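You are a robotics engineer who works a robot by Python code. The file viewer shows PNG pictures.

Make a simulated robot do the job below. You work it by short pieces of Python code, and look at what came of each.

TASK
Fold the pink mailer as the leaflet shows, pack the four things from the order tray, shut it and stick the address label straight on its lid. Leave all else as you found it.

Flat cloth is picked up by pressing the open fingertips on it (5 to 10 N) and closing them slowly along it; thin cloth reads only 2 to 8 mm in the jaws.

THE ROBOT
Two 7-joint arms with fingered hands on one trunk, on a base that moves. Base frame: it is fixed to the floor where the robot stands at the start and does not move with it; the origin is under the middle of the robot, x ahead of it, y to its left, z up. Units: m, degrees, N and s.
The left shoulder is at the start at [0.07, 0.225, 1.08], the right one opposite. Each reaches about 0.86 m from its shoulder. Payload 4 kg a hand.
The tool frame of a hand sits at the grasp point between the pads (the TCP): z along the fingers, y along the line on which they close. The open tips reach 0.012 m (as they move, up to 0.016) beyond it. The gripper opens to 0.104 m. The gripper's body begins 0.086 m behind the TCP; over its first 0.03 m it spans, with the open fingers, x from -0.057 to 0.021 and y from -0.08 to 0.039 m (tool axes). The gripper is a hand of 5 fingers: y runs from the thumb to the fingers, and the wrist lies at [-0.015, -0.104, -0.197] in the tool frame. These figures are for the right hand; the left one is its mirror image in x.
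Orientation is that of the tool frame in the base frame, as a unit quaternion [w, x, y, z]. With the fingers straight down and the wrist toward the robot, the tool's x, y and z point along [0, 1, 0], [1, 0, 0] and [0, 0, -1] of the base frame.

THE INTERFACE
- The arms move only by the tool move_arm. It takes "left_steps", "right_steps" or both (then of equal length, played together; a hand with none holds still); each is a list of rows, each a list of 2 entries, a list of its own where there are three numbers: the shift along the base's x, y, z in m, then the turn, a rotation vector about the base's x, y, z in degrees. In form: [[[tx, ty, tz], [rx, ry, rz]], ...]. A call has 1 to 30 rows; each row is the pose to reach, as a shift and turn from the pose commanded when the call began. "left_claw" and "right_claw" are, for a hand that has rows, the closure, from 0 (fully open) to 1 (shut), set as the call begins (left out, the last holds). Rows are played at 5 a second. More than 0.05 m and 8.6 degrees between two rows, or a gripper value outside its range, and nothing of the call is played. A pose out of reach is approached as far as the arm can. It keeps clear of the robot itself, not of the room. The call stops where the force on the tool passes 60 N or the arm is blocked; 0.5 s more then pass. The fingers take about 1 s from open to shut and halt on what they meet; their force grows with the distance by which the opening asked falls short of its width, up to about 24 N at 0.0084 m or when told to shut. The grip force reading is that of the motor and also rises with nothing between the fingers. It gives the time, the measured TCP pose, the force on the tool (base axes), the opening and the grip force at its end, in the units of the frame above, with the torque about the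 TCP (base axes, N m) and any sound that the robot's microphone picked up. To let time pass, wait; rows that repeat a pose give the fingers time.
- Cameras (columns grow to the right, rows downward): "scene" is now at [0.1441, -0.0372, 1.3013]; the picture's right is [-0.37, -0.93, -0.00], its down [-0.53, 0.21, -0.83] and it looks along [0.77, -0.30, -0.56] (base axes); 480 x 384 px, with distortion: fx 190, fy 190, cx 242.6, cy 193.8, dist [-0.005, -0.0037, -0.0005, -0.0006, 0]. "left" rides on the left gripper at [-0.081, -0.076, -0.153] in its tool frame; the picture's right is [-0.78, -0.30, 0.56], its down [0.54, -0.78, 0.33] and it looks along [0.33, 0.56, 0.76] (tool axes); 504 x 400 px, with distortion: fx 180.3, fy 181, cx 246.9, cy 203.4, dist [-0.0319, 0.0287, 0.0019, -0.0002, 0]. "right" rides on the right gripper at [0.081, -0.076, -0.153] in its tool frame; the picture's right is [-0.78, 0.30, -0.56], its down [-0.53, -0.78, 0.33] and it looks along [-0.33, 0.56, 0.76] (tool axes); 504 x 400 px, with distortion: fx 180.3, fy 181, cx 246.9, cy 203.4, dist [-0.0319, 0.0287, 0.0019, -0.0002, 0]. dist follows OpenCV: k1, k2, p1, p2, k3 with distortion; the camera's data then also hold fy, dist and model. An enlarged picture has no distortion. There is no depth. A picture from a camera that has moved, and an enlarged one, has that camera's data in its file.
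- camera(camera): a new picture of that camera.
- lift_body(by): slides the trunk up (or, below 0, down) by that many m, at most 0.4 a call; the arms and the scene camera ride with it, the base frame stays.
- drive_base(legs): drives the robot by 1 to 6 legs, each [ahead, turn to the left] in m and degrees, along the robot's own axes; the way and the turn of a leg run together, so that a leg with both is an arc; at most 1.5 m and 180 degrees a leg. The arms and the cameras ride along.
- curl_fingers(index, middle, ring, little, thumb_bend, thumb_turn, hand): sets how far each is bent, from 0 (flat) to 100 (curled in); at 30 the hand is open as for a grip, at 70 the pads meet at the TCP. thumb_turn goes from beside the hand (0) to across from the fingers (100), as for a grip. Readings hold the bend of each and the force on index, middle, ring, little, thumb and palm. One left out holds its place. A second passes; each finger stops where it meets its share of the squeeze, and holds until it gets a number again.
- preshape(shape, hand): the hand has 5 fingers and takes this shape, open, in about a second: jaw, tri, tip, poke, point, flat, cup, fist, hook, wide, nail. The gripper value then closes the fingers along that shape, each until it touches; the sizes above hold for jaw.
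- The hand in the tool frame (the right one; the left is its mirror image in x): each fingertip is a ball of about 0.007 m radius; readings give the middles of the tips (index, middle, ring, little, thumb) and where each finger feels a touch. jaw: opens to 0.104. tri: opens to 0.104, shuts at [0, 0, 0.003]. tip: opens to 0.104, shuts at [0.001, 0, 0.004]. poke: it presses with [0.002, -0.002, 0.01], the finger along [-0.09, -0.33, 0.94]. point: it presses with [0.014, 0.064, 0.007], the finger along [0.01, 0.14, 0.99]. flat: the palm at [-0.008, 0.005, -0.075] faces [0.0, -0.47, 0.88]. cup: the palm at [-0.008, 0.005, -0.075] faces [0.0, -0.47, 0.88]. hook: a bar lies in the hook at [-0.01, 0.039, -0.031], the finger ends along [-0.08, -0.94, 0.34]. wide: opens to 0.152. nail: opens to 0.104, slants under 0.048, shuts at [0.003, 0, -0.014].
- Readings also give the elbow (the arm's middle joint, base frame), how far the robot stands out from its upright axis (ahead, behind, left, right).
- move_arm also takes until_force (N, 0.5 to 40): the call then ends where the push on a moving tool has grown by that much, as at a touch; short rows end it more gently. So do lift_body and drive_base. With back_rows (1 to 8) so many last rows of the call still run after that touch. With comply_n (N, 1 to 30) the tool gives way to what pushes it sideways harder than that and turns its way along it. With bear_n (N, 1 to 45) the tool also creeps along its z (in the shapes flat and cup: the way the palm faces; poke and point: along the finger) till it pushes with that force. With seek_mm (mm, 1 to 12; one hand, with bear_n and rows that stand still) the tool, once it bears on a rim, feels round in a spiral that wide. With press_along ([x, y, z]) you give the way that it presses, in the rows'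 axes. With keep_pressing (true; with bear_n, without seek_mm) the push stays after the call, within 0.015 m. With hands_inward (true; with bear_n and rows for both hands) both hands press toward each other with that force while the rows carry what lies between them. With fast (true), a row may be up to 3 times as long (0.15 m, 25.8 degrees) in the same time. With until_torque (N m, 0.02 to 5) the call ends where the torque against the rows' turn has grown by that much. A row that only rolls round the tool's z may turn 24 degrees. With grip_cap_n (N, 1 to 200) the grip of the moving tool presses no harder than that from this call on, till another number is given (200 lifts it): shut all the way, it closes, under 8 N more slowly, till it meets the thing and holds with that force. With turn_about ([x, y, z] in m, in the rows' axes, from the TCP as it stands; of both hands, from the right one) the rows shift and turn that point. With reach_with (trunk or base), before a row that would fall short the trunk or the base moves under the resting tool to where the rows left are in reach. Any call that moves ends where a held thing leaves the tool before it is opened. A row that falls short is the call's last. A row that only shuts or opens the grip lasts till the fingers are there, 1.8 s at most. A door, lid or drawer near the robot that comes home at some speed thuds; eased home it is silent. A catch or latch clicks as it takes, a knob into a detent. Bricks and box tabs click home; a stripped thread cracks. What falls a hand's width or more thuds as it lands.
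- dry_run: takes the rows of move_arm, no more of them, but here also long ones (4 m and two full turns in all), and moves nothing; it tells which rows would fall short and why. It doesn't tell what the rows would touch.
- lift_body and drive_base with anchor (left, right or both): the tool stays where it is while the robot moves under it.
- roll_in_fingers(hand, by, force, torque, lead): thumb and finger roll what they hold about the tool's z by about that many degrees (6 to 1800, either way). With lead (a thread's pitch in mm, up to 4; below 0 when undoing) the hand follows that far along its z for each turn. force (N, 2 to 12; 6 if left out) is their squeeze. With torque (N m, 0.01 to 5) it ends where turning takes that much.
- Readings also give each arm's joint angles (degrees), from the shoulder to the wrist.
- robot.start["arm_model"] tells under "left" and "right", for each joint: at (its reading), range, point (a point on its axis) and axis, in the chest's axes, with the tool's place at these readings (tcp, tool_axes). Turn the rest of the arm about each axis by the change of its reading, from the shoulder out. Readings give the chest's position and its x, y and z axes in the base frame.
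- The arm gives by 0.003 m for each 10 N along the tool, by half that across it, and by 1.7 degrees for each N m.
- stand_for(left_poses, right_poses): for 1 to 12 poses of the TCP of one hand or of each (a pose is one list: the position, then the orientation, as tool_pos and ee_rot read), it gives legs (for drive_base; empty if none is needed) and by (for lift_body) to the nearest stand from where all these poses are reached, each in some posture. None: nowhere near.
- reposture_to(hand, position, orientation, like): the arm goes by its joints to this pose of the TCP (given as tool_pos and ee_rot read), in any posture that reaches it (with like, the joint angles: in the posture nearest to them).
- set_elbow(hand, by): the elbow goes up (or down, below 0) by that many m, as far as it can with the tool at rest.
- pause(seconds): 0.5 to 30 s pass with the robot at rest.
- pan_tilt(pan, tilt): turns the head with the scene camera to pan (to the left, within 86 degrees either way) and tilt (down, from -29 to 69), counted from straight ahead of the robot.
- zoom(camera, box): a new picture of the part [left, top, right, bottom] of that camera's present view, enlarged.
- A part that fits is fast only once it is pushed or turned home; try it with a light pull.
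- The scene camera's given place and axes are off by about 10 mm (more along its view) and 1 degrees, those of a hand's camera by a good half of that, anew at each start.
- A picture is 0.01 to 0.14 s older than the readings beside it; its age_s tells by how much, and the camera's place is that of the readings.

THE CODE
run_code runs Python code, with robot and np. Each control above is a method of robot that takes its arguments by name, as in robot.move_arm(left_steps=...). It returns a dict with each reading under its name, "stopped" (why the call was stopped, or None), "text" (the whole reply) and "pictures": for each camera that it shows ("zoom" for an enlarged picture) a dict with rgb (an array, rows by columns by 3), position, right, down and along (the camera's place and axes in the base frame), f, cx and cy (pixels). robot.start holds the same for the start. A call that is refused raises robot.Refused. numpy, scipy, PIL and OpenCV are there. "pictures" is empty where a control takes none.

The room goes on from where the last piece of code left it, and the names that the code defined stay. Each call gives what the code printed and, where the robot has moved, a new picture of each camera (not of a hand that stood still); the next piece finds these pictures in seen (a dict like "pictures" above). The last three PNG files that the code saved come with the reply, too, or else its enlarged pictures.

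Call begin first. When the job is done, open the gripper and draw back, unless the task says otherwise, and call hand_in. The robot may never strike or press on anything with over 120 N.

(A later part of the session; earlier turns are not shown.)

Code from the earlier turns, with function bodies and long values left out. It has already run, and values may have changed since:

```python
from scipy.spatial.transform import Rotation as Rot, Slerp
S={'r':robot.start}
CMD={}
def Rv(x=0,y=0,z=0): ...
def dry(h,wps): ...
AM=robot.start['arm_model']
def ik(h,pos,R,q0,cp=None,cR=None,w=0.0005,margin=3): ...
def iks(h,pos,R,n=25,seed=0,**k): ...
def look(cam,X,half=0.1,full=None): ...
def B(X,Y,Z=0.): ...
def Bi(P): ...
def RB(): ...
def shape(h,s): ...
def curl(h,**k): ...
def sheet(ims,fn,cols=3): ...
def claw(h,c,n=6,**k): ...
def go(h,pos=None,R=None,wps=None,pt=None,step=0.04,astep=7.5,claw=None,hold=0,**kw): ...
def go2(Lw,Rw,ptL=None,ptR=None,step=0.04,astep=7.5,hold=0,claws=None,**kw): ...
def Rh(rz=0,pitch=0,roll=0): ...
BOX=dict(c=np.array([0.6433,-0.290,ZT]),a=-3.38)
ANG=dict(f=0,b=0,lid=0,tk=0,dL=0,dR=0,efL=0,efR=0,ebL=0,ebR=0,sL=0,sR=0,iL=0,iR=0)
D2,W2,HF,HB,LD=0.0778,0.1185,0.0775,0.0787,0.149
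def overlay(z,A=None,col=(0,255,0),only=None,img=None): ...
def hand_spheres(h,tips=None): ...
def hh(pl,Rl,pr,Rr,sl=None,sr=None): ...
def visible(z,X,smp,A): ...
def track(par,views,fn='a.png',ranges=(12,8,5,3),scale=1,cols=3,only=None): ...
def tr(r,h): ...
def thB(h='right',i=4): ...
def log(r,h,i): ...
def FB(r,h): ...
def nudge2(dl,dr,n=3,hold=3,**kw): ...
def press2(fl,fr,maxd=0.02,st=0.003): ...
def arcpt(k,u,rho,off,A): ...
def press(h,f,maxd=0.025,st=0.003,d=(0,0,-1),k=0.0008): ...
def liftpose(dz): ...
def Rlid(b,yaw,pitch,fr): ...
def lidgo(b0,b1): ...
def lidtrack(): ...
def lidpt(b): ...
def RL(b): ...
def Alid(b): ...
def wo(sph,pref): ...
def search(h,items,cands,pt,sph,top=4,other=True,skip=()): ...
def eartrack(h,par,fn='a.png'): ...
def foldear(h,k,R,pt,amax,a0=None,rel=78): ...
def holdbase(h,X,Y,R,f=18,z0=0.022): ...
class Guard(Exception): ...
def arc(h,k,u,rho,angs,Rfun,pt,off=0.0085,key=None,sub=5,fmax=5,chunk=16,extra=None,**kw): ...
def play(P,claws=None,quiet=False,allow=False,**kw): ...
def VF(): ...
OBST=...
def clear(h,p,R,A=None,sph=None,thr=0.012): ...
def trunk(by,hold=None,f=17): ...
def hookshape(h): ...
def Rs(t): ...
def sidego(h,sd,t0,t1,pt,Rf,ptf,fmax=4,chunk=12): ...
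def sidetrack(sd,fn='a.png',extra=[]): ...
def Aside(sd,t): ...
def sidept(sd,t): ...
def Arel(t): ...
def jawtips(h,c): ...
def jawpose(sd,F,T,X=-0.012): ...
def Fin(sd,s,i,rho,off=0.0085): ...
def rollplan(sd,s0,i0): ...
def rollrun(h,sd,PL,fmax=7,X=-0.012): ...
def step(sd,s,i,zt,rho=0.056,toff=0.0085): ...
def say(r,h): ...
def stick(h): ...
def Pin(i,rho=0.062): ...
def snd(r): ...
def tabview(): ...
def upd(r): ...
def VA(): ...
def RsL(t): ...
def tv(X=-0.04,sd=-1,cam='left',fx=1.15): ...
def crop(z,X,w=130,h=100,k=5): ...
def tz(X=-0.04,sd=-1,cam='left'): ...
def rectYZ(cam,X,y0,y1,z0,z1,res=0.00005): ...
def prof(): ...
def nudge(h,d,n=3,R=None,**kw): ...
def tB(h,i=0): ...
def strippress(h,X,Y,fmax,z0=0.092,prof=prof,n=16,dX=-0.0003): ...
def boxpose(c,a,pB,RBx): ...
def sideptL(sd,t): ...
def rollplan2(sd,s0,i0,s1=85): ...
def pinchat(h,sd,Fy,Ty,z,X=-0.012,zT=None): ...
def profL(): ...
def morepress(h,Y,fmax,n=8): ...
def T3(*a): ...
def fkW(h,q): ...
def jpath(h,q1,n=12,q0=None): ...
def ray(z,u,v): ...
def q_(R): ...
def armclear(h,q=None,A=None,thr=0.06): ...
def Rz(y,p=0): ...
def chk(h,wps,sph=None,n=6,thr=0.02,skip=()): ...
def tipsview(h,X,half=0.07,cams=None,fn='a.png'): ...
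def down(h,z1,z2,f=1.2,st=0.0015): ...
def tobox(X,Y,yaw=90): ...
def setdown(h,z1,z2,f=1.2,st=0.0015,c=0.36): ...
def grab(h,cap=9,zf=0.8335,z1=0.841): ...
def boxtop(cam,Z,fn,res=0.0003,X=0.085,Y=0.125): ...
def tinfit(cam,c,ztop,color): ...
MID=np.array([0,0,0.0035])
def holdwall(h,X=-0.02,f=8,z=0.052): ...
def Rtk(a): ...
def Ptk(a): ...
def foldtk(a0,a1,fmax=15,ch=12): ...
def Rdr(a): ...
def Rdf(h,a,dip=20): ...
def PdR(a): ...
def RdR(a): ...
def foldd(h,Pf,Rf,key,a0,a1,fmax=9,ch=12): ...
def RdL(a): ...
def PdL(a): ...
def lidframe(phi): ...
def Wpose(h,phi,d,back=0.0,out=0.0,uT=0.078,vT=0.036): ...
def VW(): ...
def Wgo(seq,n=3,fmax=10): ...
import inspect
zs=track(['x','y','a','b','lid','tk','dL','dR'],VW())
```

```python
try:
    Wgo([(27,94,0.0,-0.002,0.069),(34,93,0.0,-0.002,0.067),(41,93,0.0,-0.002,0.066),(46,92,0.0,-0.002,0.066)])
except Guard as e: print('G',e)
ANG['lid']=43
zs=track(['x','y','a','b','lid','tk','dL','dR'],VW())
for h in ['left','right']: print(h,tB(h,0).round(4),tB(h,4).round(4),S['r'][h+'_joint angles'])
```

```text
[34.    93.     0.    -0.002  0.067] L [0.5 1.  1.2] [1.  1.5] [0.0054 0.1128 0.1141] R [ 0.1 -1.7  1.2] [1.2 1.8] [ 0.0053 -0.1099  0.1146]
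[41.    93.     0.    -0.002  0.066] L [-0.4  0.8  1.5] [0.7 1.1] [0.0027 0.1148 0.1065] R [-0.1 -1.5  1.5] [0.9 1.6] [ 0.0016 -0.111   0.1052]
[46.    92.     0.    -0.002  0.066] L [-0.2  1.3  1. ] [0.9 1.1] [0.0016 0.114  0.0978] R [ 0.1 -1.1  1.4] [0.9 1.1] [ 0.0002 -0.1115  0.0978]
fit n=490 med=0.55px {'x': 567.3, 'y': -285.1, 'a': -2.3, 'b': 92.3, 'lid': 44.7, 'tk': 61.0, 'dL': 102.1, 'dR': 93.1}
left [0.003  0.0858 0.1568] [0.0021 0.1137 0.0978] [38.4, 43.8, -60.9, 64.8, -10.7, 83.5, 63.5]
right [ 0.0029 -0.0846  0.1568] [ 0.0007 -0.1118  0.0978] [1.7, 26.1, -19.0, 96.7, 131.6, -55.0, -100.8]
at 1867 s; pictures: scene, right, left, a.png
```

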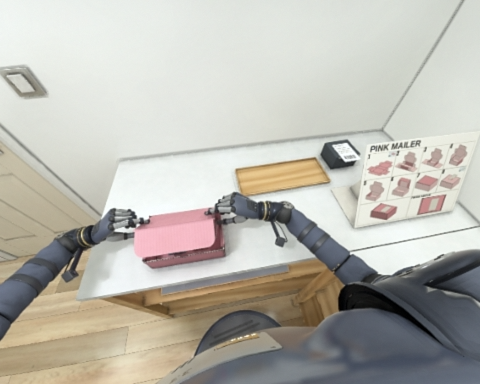

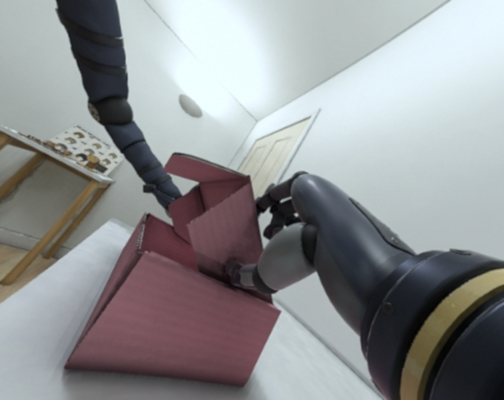

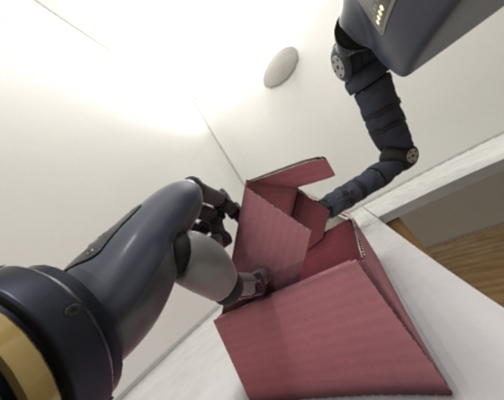

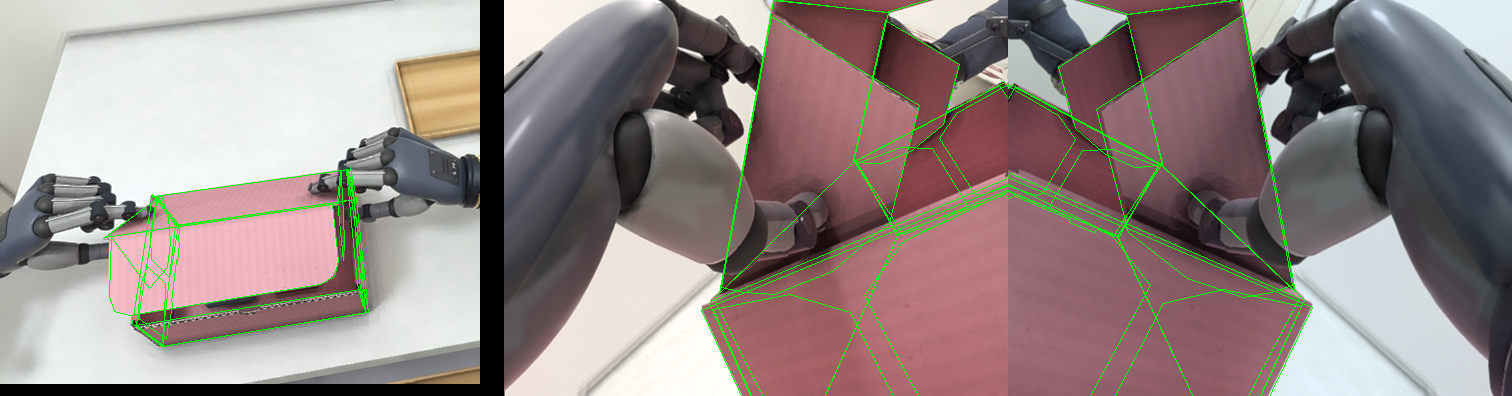

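```python
def Wp(h,phi,out,back=0.0): return Wpose(h,phi,92,back,out,0.066)[:2]
try:
    r=go2([Wp('left',46,0.004),Wp('left',46,0.011)],[Wp('right',46,0.004),Wp('right',46,0.011)],step=0.003,hold=3,quiet=True)
    print(FB(r,'left').round(1),FB(r,'right').round(1),r['left_finger forces'],r['right_finger forces'])
    for ph in (42,38,33,27,20):
        r=go2([Wp('left',ph,0.011)],[Wp('right',ph,0.011)],step=0.004,astep=2,hold=3,quiet=True)
        print(ph,FB(r,'left').round(1),FB(r,'right').round(1),r['left_finger forces'],r['right_finger forces'])
        if r['left_finger forces'][0]<0.15 and r['right_finger forces'][0]<0.15: break
except Guard as e: print('G',e)
ANG['lid']=ph+2;ANG['dL']=ANG['dR']=87
zs=track(['x','y','a','b','lid','tk','dL','dR'],VW())
```

```text
[0.6 0.  0.2] [0.9 0.2 0.6] [0.3, 0.0, 0.1, 0.0, 0.0, 0.0] [1.3, 0.0, 0.0, 0.0, 0.1, 0.0]
42 [ 0.  -0.2 -0.1] [ 0.5 -0.   0.6] [0.1, 0.0, 0.1, 0.0, 0.1, 0.0] [0.4, 0.0, 0.1, 0.0, 0.1, 0.0]
38 [ 0.3 -0.2  0.2] [0.3 0.1 0.1] [0.1, 0.0, 0.1, 0.1, 0.0, 0.0] [0.1, 0.0, 0.0, 0.1, 0.1, 0.1]
fit n=580 med=0.98px {'x': 566.9, 'y': -285.1, 'a': -2.5, 'b': 92.0, 'lid': 37.2, 'tk': 62.8, 'dL': 93.1, 'dR': 91.3}
at 1871 s; pictures: scene, right, left, a.png
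```

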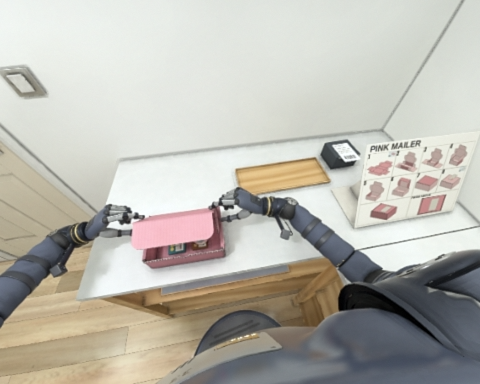

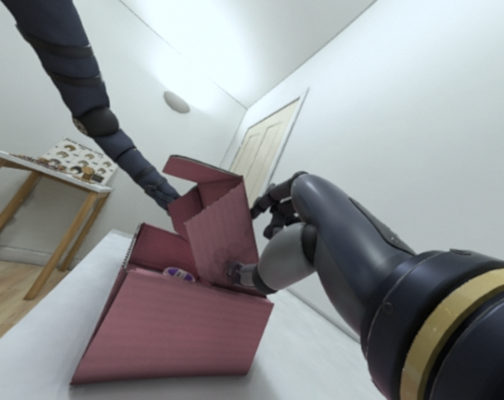

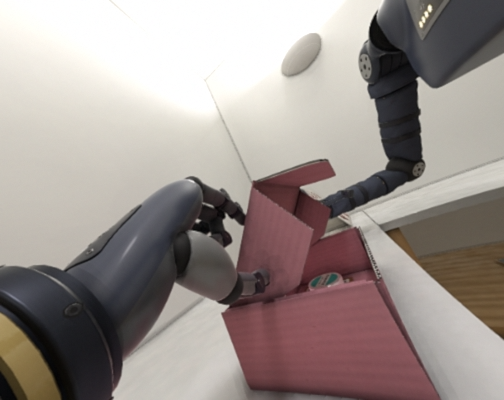

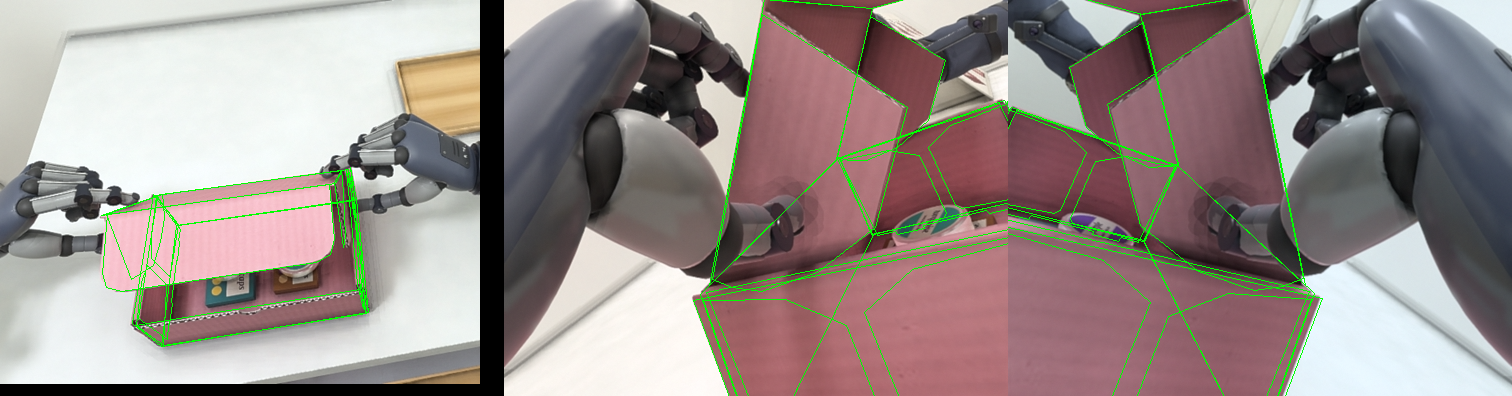

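```python
try:
    r=go2([Wp('left',35,0.02),Wp('left',33,0.06)],[Wp('right',35,0.02),Wp('right',33,0.06)],step=0.015,hold=2,quiet=True)
except Guard as e: print('G',e)
zs=track(['x','y','a','b','lid','tk','f'],VW())
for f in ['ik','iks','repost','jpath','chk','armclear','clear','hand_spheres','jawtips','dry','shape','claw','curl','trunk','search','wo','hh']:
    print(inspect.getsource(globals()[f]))
print(OBST,MID)
```

```text
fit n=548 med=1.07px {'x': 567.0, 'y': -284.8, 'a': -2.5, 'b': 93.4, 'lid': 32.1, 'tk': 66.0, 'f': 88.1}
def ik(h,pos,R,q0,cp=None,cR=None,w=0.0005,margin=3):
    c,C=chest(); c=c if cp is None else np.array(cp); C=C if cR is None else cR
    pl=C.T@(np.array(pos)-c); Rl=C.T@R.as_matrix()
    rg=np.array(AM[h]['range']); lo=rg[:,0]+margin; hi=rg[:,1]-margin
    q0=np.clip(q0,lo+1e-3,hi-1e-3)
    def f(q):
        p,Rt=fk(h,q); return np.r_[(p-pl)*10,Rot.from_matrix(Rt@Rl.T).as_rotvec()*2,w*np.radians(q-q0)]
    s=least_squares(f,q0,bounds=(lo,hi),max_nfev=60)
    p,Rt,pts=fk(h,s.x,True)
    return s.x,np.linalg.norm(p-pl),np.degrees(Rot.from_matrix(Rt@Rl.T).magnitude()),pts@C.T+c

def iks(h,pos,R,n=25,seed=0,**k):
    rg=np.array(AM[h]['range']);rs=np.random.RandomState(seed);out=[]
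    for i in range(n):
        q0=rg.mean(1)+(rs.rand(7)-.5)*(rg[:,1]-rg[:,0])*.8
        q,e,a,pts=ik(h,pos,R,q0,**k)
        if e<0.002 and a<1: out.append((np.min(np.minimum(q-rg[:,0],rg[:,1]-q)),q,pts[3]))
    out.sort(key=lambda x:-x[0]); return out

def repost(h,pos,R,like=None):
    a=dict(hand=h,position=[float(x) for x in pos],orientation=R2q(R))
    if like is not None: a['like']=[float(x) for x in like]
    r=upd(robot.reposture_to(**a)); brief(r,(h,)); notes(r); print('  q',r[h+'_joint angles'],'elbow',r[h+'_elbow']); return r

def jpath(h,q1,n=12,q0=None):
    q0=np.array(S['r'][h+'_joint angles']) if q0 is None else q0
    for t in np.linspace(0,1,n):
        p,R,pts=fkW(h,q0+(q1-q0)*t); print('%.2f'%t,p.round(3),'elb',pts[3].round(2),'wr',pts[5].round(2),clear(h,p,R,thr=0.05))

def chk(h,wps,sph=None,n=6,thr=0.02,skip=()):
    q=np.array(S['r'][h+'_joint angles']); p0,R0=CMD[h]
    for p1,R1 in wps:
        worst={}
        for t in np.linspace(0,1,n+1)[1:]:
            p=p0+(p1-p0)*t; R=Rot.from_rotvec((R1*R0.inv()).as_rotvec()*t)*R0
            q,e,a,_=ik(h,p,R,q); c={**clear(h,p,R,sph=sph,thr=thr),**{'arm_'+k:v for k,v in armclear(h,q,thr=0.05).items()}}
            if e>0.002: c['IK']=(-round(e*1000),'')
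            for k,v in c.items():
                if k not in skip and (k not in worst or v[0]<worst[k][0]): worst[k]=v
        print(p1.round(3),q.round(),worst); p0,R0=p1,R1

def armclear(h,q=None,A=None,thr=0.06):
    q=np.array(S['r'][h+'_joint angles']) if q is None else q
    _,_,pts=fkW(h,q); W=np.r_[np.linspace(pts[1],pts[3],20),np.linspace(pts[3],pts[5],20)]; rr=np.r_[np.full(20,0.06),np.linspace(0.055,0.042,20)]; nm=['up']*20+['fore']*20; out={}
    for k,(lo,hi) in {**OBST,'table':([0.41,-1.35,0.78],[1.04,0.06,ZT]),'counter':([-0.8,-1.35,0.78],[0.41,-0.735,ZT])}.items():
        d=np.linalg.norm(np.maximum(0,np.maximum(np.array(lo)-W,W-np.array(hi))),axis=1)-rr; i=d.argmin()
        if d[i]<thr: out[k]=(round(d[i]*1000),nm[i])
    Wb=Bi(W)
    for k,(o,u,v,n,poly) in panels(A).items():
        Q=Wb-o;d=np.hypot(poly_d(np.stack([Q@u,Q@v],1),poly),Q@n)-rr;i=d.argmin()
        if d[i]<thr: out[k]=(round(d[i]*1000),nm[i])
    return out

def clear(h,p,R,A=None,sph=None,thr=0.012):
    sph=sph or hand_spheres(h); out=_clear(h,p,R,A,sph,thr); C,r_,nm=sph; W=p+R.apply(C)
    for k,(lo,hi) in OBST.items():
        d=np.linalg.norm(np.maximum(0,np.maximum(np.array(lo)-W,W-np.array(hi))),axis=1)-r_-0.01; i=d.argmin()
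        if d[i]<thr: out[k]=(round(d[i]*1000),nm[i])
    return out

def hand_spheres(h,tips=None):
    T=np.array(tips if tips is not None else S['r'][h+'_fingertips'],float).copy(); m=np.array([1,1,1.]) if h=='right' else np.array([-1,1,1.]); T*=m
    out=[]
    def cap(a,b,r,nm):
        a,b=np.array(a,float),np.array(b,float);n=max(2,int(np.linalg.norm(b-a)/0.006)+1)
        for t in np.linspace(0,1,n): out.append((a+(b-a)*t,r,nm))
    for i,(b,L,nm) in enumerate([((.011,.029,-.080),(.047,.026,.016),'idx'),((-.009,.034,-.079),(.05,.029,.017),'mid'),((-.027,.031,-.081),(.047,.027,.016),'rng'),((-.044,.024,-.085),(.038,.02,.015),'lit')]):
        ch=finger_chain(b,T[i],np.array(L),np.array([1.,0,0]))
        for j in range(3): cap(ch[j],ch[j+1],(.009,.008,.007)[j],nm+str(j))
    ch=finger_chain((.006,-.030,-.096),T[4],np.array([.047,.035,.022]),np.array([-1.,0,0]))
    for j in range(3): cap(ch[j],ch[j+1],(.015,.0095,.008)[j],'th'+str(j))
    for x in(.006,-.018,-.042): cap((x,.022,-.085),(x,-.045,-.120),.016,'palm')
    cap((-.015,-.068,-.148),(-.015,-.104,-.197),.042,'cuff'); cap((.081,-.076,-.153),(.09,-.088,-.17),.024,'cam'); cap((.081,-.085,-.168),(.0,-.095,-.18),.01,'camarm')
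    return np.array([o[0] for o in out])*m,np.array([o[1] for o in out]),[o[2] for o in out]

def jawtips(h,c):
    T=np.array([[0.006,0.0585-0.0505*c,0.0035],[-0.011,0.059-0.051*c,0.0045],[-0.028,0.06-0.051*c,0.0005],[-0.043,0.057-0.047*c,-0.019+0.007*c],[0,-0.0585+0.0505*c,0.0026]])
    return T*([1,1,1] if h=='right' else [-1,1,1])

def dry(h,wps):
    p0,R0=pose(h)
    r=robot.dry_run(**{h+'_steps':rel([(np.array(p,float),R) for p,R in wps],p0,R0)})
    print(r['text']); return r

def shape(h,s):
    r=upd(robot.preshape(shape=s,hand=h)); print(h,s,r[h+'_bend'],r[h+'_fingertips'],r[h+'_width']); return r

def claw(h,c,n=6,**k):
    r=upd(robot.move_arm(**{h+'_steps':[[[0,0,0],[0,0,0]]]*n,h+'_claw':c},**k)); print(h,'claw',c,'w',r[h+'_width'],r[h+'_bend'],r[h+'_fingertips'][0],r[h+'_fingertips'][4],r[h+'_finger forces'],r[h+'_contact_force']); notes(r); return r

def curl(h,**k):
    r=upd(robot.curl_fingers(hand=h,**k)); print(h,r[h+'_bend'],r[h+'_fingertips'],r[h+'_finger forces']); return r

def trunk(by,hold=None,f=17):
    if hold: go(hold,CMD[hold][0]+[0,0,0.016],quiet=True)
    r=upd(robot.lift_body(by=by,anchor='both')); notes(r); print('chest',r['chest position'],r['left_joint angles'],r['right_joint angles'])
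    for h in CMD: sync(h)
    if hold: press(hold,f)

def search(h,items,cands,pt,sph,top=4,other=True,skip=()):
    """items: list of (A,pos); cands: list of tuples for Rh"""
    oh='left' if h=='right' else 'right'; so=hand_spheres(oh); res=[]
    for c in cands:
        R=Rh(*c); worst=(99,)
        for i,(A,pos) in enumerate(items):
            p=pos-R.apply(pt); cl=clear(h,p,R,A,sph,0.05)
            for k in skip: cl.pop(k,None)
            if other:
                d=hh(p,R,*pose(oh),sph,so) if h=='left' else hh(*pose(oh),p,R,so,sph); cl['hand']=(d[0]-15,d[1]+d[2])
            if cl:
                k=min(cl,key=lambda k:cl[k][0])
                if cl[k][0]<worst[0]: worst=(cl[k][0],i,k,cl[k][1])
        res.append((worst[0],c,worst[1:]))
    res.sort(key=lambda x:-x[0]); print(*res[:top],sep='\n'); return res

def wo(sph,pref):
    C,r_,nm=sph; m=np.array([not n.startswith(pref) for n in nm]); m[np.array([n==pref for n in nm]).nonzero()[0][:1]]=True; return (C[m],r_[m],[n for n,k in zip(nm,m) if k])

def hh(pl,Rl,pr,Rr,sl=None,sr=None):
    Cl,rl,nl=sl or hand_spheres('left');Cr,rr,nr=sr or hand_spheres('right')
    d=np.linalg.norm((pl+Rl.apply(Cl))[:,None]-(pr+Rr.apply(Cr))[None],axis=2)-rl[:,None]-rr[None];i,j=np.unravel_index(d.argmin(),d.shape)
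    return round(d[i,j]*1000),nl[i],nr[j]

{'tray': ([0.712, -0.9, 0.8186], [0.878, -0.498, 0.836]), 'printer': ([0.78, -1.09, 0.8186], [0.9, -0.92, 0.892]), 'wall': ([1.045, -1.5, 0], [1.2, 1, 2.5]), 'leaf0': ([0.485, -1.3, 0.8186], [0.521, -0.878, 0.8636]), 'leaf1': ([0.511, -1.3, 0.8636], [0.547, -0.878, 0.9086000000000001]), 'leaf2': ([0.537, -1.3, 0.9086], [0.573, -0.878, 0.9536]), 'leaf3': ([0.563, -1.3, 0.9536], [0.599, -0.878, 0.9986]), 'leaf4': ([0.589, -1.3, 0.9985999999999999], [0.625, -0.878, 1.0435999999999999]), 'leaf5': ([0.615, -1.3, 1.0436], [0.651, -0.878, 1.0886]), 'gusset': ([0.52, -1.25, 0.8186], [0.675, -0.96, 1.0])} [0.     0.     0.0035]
at 1872 s; pictures: scene, right, left, a.png
```

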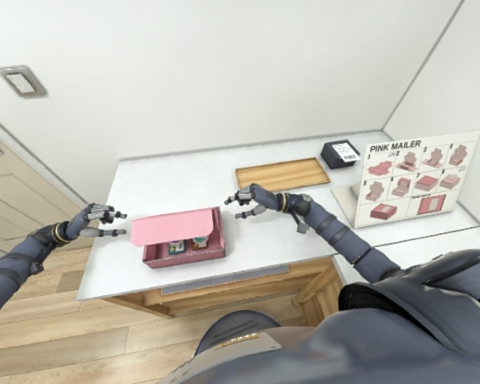

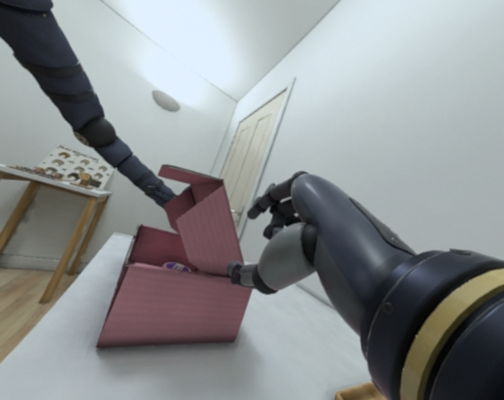

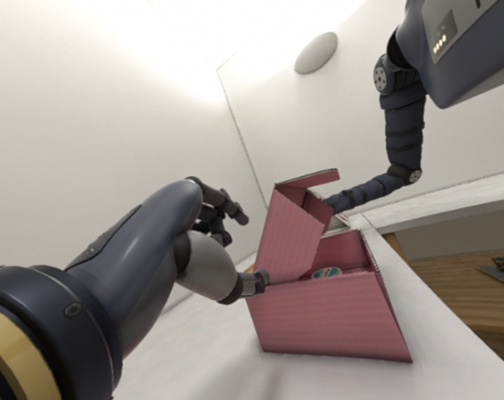

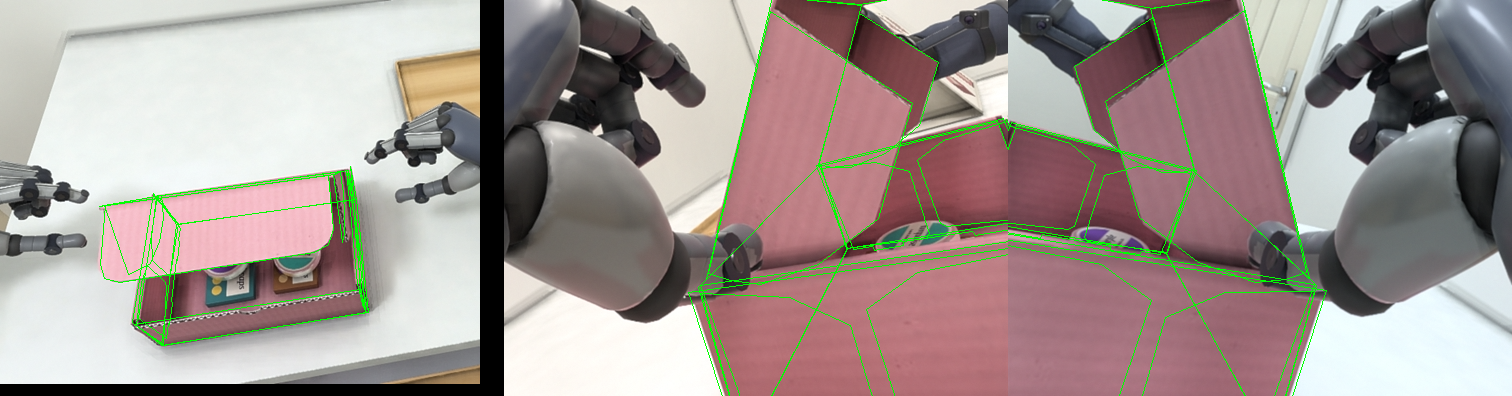

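```python
def Tpose(h,phi,tk,vT=0.045,Y=0.0,dn=0.0,dv=0.0):
    o,v,n=lidframe(phi); t=np.radians(tk); L=0.075
    y=-0.693*v-0.721*n; z=-0.721*v+0.693*n
    R=RB()*Rot.from_matrix(np.stack([np.cross(y,z),y,z],1))
    T=o+(LD+vT*np.cos(t)+0.0083*np.sin(t)+dv)*v+(vT*np.sin(t)-0.0083*np.cos(t)+dn)*n+np.array([0,Y,0])
    return B(*(T+y*L/2))-R.apply(MID),R
cT=(0.117-0.075)/0.101
def Spose(h,X=0.086,Z=0.066,tilt=15,Y=0.0):
    sg=1 if h=='left' else -1
    R=Rh(-sg*(90+2.9),0,0); R=RB()*Rv(y=tilt)*RB().inv()*R
    return B(X,Y,Z)-R.apply([-sg*0.003,0,0.003]),R
for h in ['left','right']:
    sph=hand_spheres(h,jawtips(h,0.0))
    for tilt in (0,10,20):
        p,R=Spose(h,tilt=tilt); s=iks(h,p,R,n=12)
        print(h,'stop',tilt,[Bi(p+R.apply(t)).round(3) for t in jawtips(h,0)[[0,4]]],clear(h,p,R,sph=sph,thr=0.03),[(round(a),q.round(),e.round(2)) for a,q,e in s[:2]])
    sph=hand_spheres(h,jawtips(h,cT))
    for phi,tk in((36,64),(45,64),(45,104),(70,104)):
        p,R=Tpose(h,phi,tk); s=iks(h,p,R,n=12)
        print(h,'tuck',phi,tk,p.round(3),clear(h,p,R,A={'lid':phi-(ANG['b']-90),'tk':tk},sph=sph,thr=0.02),[(round(a),q.round(),e.round(2)) for a,q,e in s[:2]])
print(S['r']['left_joint angles'],S['r']['right_joint angles'],AM['right']['range'])
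```

```text
left stop 0 [array([ 0.08 , -0.058,  0.066]), array([0.092, 0.058, 0.066])] {'b': (-2, 'idx1-'), 'lid': (-2, 'idx1-'), 'dL': (19, 'cam+'), 'tk': (8, 'cam-')} [(48, array([ 72.,  25., -91.,  71., -67.,  59., 111.]), array([ 0.44, -0.01,  1.16])), (36, array([ 53.,  19., -55.,  71.,  84., -79., -66.]), array([ 0.41, -0.04,  1.07]))]
left stop 10 [array([ 0.08 , -0.058,  0.067]), array([0.092, 0.058, 0.065])] {'b': (-2, 'idx2-'), 'lid': (0, 'idx1-')} [(41, array([ 70.,  18., -85.,  58., -66.,  72., 110.]), array([ 0.45, -0.04,  1.15])), (25, array([ 54.,  12., -49.,  58.,  82., -90., -68.]), array([ 0.42, -0.08,  1.07]))]
left stop 20 [array([ 0.08 , -0.058,  0.068]), array([0.092, 0.058, 0.064])] {'b': (-1, 'idx2-'), 'lid': (3, 'idx2-')} [(32, array([ 71.,  10., -87.,  40., -60.,  83., 107.]), array([ 0.47, -0.09,  1.15])), (13, array([  55.,    1.,  -33.,   40.,   68., -102.,  -72.]), array([ 0.44, -0.13,  1.08]))]
left tuck 36 64 [ 0.544 -0.284  1.017] {'lid': (9, 'mid2-'), 'tk': (0, 'th2-')} [(17, array([  82.,   35.,  -87.,  127., -125.,   88.,  -99.]), array([0.42, 0.04, 1.22])), (17, array([  77.,   34.,  -82.,  127., -127.,   92., -101.]), array([0.41, 0.04, 1.19]))]
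left tuck 45 64 [ 0.527 -0.283  1.001] {'lid': (9, 'mid2-'), 'tk': (0, 'th2-')} [(9, array([  54.,   32.,  -68.,  135.,   30., -102.,   71.]), array([0.38, 0.03, 1.09])), (9, array([ 115.,   24., -128.,  135.,   46.,  -65.,  116.]), array([ 0.43, -0.01,  1.37]))]
left tuck 45 104 [ 0.542 -0.284  0.973] {'lid': (0, 'mid2-'), 'tk': (0, 'th2-')} [(13, array([ 58.,  34., -76., 131.,  29., -94.,  74.]), array([0.38, 0.03, 1.11])), (13, array([ 106.,   26., -125.,  131.,   41.,  -68.,  111.]), array([0.44, 0.  , 1.33]))]
left tuck 70 104 [ 0.519 -0.283  0.925] {'f': (0, 'th2+'), 'lid': (0, 'mid2-'), 'tk': (0, 'th2-')} [(9, array([ 37.,  39., -88., 135., -23., -85.,  81.]), array([0.3 , 0.05, 1.04])), (9, array([ 15.,  35., -65., 135., -27., -77.,  64.]), array([0.22, 0.02, 0.99]))]
right stop 0 [array([0.08 , 0.058, 0.066]), array([ 0.092, -0.058,  0.066])] {'b': (-2, 'idx1-'), 'lid': (-2, 'idx1-'), 'dR': (19, 'cam+'), 'tk': (8, 'cam-')} [(38, array([ 52.,  15., -60.,  77.,  71., -65., -36.]), array([ 0.49, -0.65,  1.06])), (31, array([ 43.,   8., -43.,  77.,  58., -77., -42.]), array([ 0.46, -0.61,  1.02]))]
right stop 10 [array([0.08 , 0.058, 0.067]), array([ 0.092, -0.058,  0.065])] {'b': (-2, 'idx2-'), 'lid': (0, 'idx1-')} [(35, array([ 55.,  12., -60.,  67.,  81., -70., -40.]), array([ 0.5 , -0.63,  1.07])), (34, array([ 72.,  16., -91.,  66., -71.,  52., 138.]), array([ 0.54, -0.64,  1.15]))]
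right stop 20 [array([0.08 , 0.058, 0.068]), array([ 0.092, -0.058,  0.064])] {'b': (-1, 'idx2-'), 'lid': (3, 'idx2-')} [(35, array([ 67.,  12., -82.,  54., -68.,  65., 133.]), array([ 0.53, -0.62,  1.13])), (30, array([ 56.,   7., -55.,  54.,  86., -77., -45.]), array([ 0.5 , -0.6 ,  1.08]))]
right tuck 36 64 [ 0.544 -0.284  1.017] {'lid': (9, 'mid2-'), 'tk': (0, 'th2-')} [(28, array([ 103.,    5., -107.,  110., -109.,   84.,  -62.]), array([ 0.55, -0.58,  1.32])), (12, array([  83.,    8.,  -88.,  110., -124.,  103.,  -72.]), array([ 0.55, -0.59,  1.21]))]
right tuck 45 64 [ 0.527 -0.283  1.001] {'lid': (9, 'mid2-'), 'tk': (0, 'th2-')} [(17, array([  93.,    3., -103.,  115., -125.,   98.,  -56.]), array([ 0.55, -0.57,  1.27])), (5, array([  79.,    5.,  -92.,  115., -136.,  110.,  -66.]), array([ 0.55, -0.58,  1.19]))]
right tuck 45 104 [ 0.542 -0.284  0.973] {'lid': (0, 'mid2-'), 'tk': (0, 'th2-')} [(13, array([  82.,    5.,  -99.,  112., -135.,  102.,  -63.]), array([ 0.55, -0.58,  1.21])), (6, array([  71.,    6.,  -90.,  112., -144.,  109.,  -72.]), array([ 0.54, -0.59,  1.15]))]
right tuck 70 104 [ 0.519 -0.283  0.925] {'f': (0, 'th2+'), 'lid': (0, 'mid2-'), 'tk': (0, 'th2-')} [(19, array([  8.,  -4., -66., 111., -55., -94.,  61.]), array([ 0.27, -0.57,  0.93])), (15, array([  15.,   -1.,  -71.,  111.,  -50., -100.,   66.]), array([ 0.31, -0.58,  0.94]))]
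[44.1, 44.7, -62.7, 54.3, -9.2, 90.4, 78.2] [0.0, 33.8, -14.8, 97.3, 138.2, -56.0, -88.2] [[-66.0, 170.0], [-23.0, 147.0], [-147.0, 147.0], [2.0, 144.0], [-164.0, 164.0], [-115.0, 115.0], [-172.0, 172.0]]
at 1872 s; pictures: none, as the robot has not moved
```

```python
def Tpose(h,phi,tk,vT=0.04,Y=0.0,dn=0.0,dv=0.0,sw=40,L=0.0665):
    sg=1 if h=='left' else -1
    o,v,n=lidframe(phi); t=np.radians(tk)
    ny=(vT*np.sin(np.radians(102))+0.0017+0.0083)/L; vy=np.sqrt(1-ny**2)
    y=-vy*v-ny*n; z=-ny*v+vy*n; z=np.cos(np.radians(sw))*z+np.sin(np.radians(sw))*np.array([0,-sg,0])
    R=RB()*Rot.from_matrix(np.stack([np.cross(y,z),y,z],1))
    T=o+(LD+vT*np.cos(t)+0.0083*np.sin(t)+dv)*v+(vT*np.sin(t)-0.0083*np.cos(t)+dn)*n+np.array([0,Y,0])
    return B(*(T+y*L/2))-R.apply(MID),R
def Spose(h,X=0.086,Z=0.066,tilt=15,Y=0.0):
    sg=1 if h=='left' else -1
    R=Rh(-sg*(90-2.9),0,0); R=RB()*Rv(y=tilt)*RB().inv()*R
    return B(X,Y,Z)-R.apply([-sg*0.003,0,0.003]),R
h='left'; sph=hand_spheres(h)
for sw in (30,45,60):
    q=np.array(S['r']['left_joint angles'])
    for phi,tk in((36,64),(45,64),(45,102),(67,102)):
        p,R=Tpose(h,phi,tk,Y=0.03,sw=sw); s=iks(h,p,R,n=12); q,e,a,pts=ik(h,p,R,q)
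        print(sw,phi,tk,p.round(3),clear(h,p,R,A={'lid':phi-(ANG['b']-90),'tk':tk},sph=sph,thr=0.015),'cont',q.round(),round(e,4),[(round(a),q.round(),e.round(2)) for a,q,e in s[:1]])
h='right'; sph=hand_spheres(h,jawtips(h,0.0))
for tilt in (10,20):
    p,R=Spose(h,tilt=tilt,Y=0.015); s=iks(h,p,R,n=12); q,e,a,pts=ik(h,p,R,np.array(S['r']['right_joint angles']))
    print(h,'stop',tilt,[Bi(p+R.apply(t)).round(3) for t in jawtips(h,0)[[0,4]]],clear(h,p,R,sph=sph,thr=0.03),'cont',q.round(),round(e,4),[(round(a),q.round(),e.round(2)) for a,q,e in s[:2]])
```

```text
30 36 64 [ 0.547 -0.252  1.019] {'lid': (7, 'idx2-'), 'tk': (0, 'th2-')} cont [ 76.  59. -87. 129.  60. -50.  79.] 0.0 [(15, array([ 21.,  23., -16., 129.,  46., -96.,  45.]), array([ 0.27, -0.03,  0.98]))]
30 45 64 [ 0.529 -0.251  1.003] {'lid': (7, 'idx2-'), 'tk': (0, 'th2-')} cont [ 68.  63. -87. 136.  39. -46.  86.] 0.0 [(8, array([  8.,  19., -11., 136.,  39., -89.,  34.]), array([ 0.21, -0.06,  0.95]))]
30 45 102 [ 0.541 -0.252  0.979] {'lid': (-8, 'lit1-'), 'dL': (11, 'lit1+'), 'tk': (-8, 'rng1+')} cont [ 65.  61. -88. 132.  36. -44.  86.] 0.0 [(12, array([  9.,  28., -18., 132.,  40., -78.,  39.]), array([ 0.21, -0.01,  0.97]))]
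30 67 102 [ 0.518 -0.251  0.935] {'f': (13, 'th2+'), 'lid': (-8, 'lit1-'), 'dL': (11, 'lit1+'), 'tk': (-8, 'rng1+')} cont [ 36.  64. -82. 133. -26. -36. 111.] 0.0 [(11, array([-18.,  21.,  -9., 133.,  36., -44.,  10.]), array([ 0.07, -0.07,  0.95]))]
45 36 64 [ 0.547 -0.251  1.019] {'lid': (-1, 'lit1-'), 'dL': (8, 'lit0+'), 'tk': (-1, 'lit1-')} cont [ 64.  65. -80. 127.  67. -35.  73.] 0.0 [(17, array([ 13.,  18.,  -5., 127.,  54., -90.,  40.]), array([ 0.24, -0.06,  0.95]))]
45 45 64 [ 0.529 -0.251  1.002] {'lid': (-1, 'lit1-'), 'dL': (8, 'lit0+'), 'tk': (-1, 'lit1-')} cont [ 53.  68. -76. 131.  46. -27.  80.] 0.0 [(13, array([  3.,  -1.,   8., 131.,  46., -95.,  18.]), array([ 0.2 , -0.16,  0.92]))]
45 45 102 [ 0.541 -0.251  0.978] {'lid': (-8, 'lit1+'), 'dL': (0, 'lit0+'), 'tk': (-8, 'lit2-')} cont [ 51.  66. -77. 127.  44. -25.  79.] 0.0 [(17, array([  2.,   0.,   7., 127.,  46., -90.,  15.]), array([ 0.19, -0.16,  0.92]))]
45 67 102 [ 0.518 -0.25   0.935] {'f': (13, 'th2+'), 'lid': (-8, 'lit1+'), 'dL': (0, 'lit0+'), 'tk': (-8, 'lit2-')} cont [ 10.  62. -52. 125. -27. -10. 114.] 0.0 [(19, array([-18.,  10.,   3., 125.,  66., -53., -13.]), array([ 0.07, -0.12,  0.94]))]
60 36 64 [ 0.546 -0.251  1.018] {'lid': (-10, 'lit0-'), 'dL': (-5, 'lit0+'), 'tk': (-8, 'rng1-')} cont [  97.   63. -128.  123.   32.   -0.  119.] 0.0 [(21, array([  6.,  13.,   3., 123.,  64., -85.,  35.]), array([ 0.21, -0.09,  0.94]))]
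60 45 64 [ 0.529 -0.25   1.001] {'lid': (-10, 'lit0-'), 'dL': (-5, 'lit0+'), 'tk': (-8, 'rng1-')} cont [ 66.  70. -99. 125.  19.  -2. 114.] 0.0 [(19, array([ -3.,  24.,  -1., 125.,  71., -65.,  28.]), array([ 0.15, -0.04,  0.95]))]
60 45 102 [ 0.541 -0.251  0.978] {'lid': (-8, 'rng0-'), 'dL': (-9, 'lit0+'), 'tk': (-3, 'mid2+')} cont [ 61.  67. -95. 120.  18.  -1. 113.] 0.0 [(24, array([ -3.,  22.,  -2., 120.,  71., -63.,  23.]), array([ 0.15, -0.04,  0.95]))]
60 67 102 [ 0.518 -0.25   0.934] {'f': (13, 'th2+'), 'lid': (-8, 'rng0-'), 'dL': (-9, 'lit0+'), 'tk': (-3, 'mid2+')} cont [ 20.  63. -65. 114.  41.  16.  57.] 0.0 [(30, array([-11.,  40., -18., 114., 112., -27., -29.]), array([0.1 , 0.03, 1.  ]))]
right stop 10 [array([0.086, 0.074, 0.066]), array([ 0.086, -0.044,  0.066])] {'b': (3, 'th2-'), 'lid': (6, 'idx1-')} cont [ 58.  13. -68.  68.  83. -63. -31.] 0.0 [(34, array([ 54.,  11., -59.,  68.,  76., -68., -32.]), array([ 0.5 , -0.62,  1.07])), (25, array([ 44.,   2., -38.,  68.,  58., -80., -38.]), array([ 0.46, -0.58,  1.03]))]
right stop 20 [array([0.086, 0.074, 0.066]), array([ 0.086, -0.044,  0.066])] {'b': (3, 'th2-'), 'lid': (7, 'th2-')} cont [ 61.   9. -68.  55.  95. -68. -37.] 0.0 [(30, array([ 66.,  11., -80.,  55., -74.,  62., 142.]), array([ 0.53, -0.61,  1.12])), (29, array([ 55.,   6., -55.,  55.,  82., -75., -37.]), array([ 0.5 , -0.59,  1.08]))]
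at 1872 s; pictures: none, as the robot has not moved
```

```python
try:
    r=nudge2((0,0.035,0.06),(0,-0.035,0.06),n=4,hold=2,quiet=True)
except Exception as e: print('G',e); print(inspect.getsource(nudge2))
print(Bi(CMD['left'][0]),Bi(CMD['right'][0]))
shape('left','jaw'); shape('right','jaw')
claw('left',0.5); 
curl('left',middle=42,ring=30,little=25)
h='left'; sph=hand_spheres(h)
pS,RS=Spose('right',tilt=15,Y=0.012); sphR=hand_spheres('right')
for sw in (20,30,40):
    q=np.array(S['r']['left_joint angles'])
    for phi,tk in((36,64),(45,64),(45,102),(67,102)):
        p,R=Tpose(h,phi,tk,Y=0.02,sw=sw); q,e,a,pts=ik(h,p,R,q)
        print(sw,phi,tk,p.round(3),clear(h,p,R,A={'lid':phi-(ANG['b']-90),'tk':tk},sph=sph,thr=0.015),'cont',q.round(),round(e,4),hh(p,R,pS,RS,sph,sphR))
```

```text
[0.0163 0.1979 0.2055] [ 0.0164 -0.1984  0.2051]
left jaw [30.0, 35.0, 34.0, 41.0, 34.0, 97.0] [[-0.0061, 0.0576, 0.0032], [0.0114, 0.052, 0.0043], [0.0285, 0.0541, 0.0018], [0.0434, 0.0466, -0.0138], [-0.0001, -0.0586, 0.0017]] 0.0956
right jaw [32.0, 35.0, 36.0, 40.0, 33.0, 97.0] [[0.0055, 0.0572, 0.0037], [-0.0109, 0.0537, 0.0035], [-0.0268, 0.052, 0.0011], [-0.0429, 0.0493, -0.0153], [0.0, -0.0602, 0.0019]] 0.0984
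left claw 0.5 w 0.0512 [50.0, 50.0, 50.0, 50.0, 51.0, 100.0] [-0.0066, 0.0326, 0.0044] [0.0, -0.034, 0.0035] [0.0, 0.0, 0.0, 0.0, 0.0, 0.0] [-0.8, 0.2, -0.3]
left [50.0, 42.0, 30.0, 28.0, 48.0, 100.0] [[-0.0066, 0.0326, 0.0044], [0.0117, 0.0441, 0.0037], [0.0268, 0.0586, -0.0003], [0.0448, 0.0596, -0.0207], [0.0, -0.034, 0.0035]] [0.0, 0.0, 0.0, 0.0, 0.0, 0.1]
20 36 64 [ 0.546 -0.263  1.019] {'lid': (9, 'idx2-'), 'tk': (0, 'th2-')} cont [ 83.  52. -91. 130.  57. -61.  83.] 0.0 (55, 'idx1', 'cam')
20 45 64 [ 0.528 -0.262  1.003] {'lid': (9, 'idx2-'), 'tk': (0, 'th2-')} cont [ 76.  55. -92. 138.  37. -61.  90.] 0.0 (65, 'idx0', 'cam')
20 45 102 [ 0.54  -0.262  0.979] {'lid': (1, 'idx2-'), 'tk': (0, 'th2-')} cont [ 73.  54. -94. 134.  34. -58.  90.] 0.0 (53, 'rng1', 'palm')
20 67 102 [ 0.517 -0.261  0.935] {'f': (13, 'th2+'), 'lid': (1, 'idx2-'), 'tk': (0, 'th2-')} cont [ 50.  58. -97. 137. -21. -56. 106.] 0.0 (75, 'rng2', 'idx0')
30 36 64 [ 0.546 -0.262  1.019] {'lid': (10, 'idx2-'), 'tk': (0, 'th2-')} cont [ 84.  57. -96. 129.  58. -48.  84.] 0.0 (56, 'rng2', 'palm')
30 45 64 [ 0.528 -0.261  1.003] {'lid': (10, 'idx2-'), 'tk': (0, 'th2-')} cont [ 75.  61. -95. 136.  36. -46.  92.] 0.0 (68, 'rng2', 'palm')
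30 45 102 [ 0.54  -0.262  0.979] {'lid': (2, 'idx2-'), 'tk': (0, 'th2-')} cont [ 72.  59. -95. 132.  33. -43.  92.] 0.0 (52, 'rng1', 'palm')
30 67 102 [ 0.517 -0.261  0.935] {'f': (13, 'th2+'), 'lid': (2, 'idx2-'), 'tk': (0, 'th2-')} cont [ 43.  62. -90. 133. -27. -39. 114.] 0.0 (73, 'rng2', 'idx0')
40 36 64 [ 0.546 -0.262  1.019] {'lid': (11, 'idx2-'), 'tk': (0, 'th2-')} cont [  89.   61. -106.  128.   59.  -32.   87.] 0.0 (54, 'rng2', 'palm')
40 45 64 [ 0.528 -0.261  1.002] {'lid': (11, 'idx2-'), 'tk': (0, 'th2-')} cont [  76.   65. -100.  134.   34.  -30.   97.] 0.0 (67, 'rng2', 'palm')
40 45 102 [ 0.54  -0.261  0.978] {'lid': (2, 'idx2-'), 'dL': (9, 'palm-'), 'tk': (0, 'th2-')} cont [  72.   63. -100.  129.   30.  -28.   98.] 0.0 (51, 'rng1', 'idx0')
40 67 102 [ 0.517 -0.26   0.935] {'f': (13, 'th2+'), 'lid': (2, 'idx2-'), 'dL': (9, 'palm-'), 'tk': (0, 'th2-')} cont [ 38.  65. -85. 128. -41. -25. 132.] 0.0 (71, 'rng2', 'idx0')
at 1879 s; pictures: scene, right, left
```

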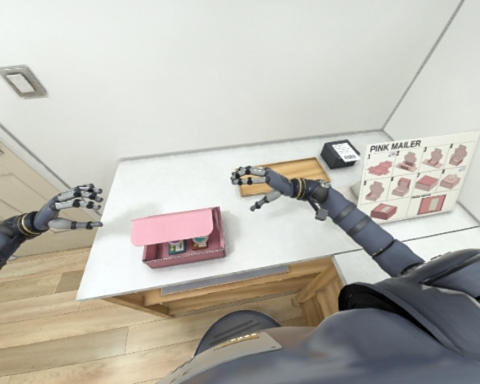

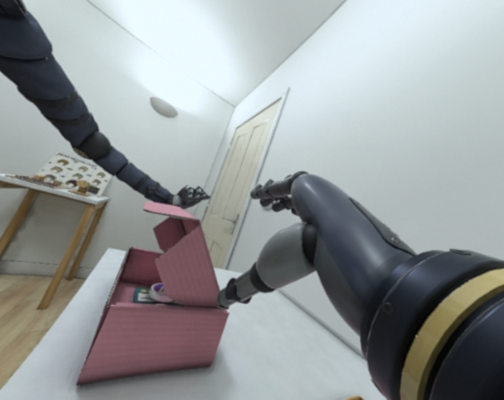

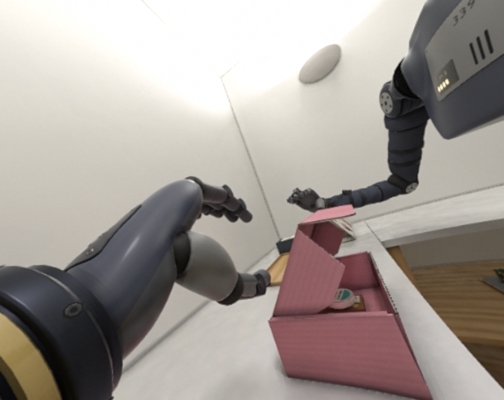

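```python
p1,R1=Spose('right',X=0.11,Y=-0.15,Z=0.20,tilt=8)
p2,R2=Spose('right',X=0.125,Y=-0.03,Z=0.13,tilt=12)
p3,R3=Spose('right',X=0.10,Y=0.012,Z=0.068,tilt=15)
wR=[(p1,R1),(p2,R2),(p3,R3)]
chk('right',wR,thr=0.03)
dry('right',wR)
pT,RT=Tpose('left',36,64,Y=0.02,sw=30)
wL=[(B(-0.02,0.17,0.27),Rot.from_rotvec(0.5*(RT*CMD['left'][1].inv()).as_rotvec())*CMD['left'][1]),(pT-RT.apply([0,0,0.07]),RT),(pT-RT.apply([0,0,0.03]),RT)]
chk('left',wL,thr=0.03)
dry('left',wL)
```

```text
[ 0.674 -0.44   1.021] [ 63.  37. -55.  88.  93. -79. -32.] {}
[ 0.694 -0.32   0.951] [ 64.  17. -64.  66.  90. -72. -35.] {}
[ 0.671 -0.277  0.889] [ 60.  10. -66.  58.  89. -67. -37.] {'b': (17, 'idx2-'), 'lid': (20, 'th2-')}
every row is in reach
right fingertips at the last pose, as now bent (base frame): [[0.67, -0.219, 0.886], [0.686, -0.221, 0.881], [0.704, -0.221, 0.88], [0.723, -0.226, 0.895], [0.665, -0.338, 0.887]]
[ 0.554 -0.114  1.089] [ 56.  81. -68. 109. -21.  39. 130.] {}
[ 0.554 -0.227  1.079] [ 124.   53. -144.  118.  -20.   11.  169.] {'IK': (-24, '')}
[ 0.55  -0.247  1.045] [ 119.   50. -144.  120.  -19.    1.  169.] {'IK': (-23, ''), 'lid': (26, 'idx2-'), 'tk': (25, 'th2-')}
left hand would fall short: row 2, 3 (row 2: joint 3, 7 at its end (1 is at the shoulder); short by 0.058 m and 23.0 degrees; another posture of the arm reaches the last pose; with reach_with the robot looks for a place from which the rows are in reach)
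left fingertips at the last pose, as now bent (base frame): [[0.581, -0.255, 1.04], [0.592, -0.241, 1.031], [0.607, -0.225, 1.024], [0.61, -0.199, 1.033], [0.515, -0.246, 1.045]]
at 1879 s; pictures: scene
```

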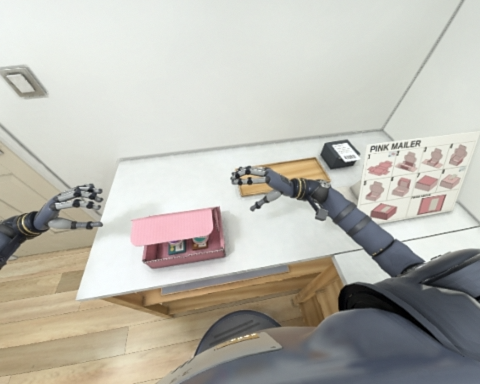

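```python
try:
    r=go('right',wps=wR[:2],step=0.03,hold=2,quiet=True)
    r=go('right',*wR[2],step=0.015,hold=2)
except Guard as e: print('G',e)
print(S['r']['right_joint angles'],S['r']['left_joint angles'],S['r']['chest position'])
pa=pT-RT.apply([0,0,0.09])+np.array([-0.02,0.05,0.0])
q,e,a,pts=ik('left',pa,RT,np.array([55,55,-55,129,65,-60,60.]));print(q.round(),e,pts[3])
jpath('left',q,n=9)
qq=q
for phi,tk in((36,64),(45,64),(45,102),(55,102),(67,102)):
    p,R=Tpose('left',phi,tk,Y=0.02,sw=30); qq,e,a,pts=ik('left',p,R,qq); print(phi,tk,qq.round(),e.round(4),pts[3].round(2))
```

```text
t1885 | r tcpB [0.1037 0.0118 0.0701] idxB [0.0989 0.0713 0.0682] F [ 0.2  0.2 -0.2] ff [0.0, 0.1, 0.0, 0.1, 0.1, 0.1] w 0.1039 
[59.2, 9.6, -64.1, 57.9, 87.6, -67.8, -37.3] [47.7, 50.5, -60.9, 58.4, -7.5, 91.2, 84.6] [0.1239, -0.3991, 1.2526]
[ 53.  68. -44. 128.  82. -66.  56.] 1.2101236625215448e-07 [0.2356 0.1483 1.183 ]
0.00 [ 0.592 -0.087  1.023] elb [0.3  0.1  1.11] wr [0.59 0.14 1.01] {}
0.12 [ 0.658 -0.096  1.084] elb [0.29 0.11 1.12] wr [0.59 0.11 1.04] {}
0.25 [ 0.707 -0.091  1.139] elb [0.29 0.11 1.13] wr [0.59 0.09 1.08] {}
0.38 [ 0.739 -0.082  1.176] elb [0.28 0.12 1.14] wr [0.58 0.07 1.12] {}
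0.50 [ 0.751 -0.082  1.188] elb [0.27 0.13 1.15] wr [0.57 0.04 1.16] {}
0.62 [ 0.74  -0.096  1.18 ] elb [0.26 0.13 1.16] wr [0.55 0.02 1.19] {}
0.75 [ 0.701 -0.122  1.155] elb [0.25 0.14 1.16] wr [ 0.52 -0.    1.22] {}
0.88 [ 0.632 -0.151  1.125] elb [0.24 0.14 1.17] wr [ 0.49 -0.03  1.25] {}
1.00 [ 0.537 -0.168  1.096] elb [0.24 0.15 1.18] wr [ 0.46 -0.05  1.27] {}
36 64 [ 49.  52. -55. 129.  57. -67.  70.] 0.0 [0.3  0.1  1.12]
45 64 [ 40.  56. -55. 136.  42. -59.  73.] 0.0 [0.26 0.11 1.11]
45 102 [ 38.  55. -57. 132.  39. -55.  71.] 0.0 [0.26 0.11 1.1 ]
55 102 [ 25.  57. -55. 135.  20. -46.  75.] 0.0 [0.22 0.11 1.08]
67 102 [  8.  56. -50. 133.  -8. -33.  82.] 0.0 [0.17 0.1  1.06]
at 1885 s; pictures: scene, right
```

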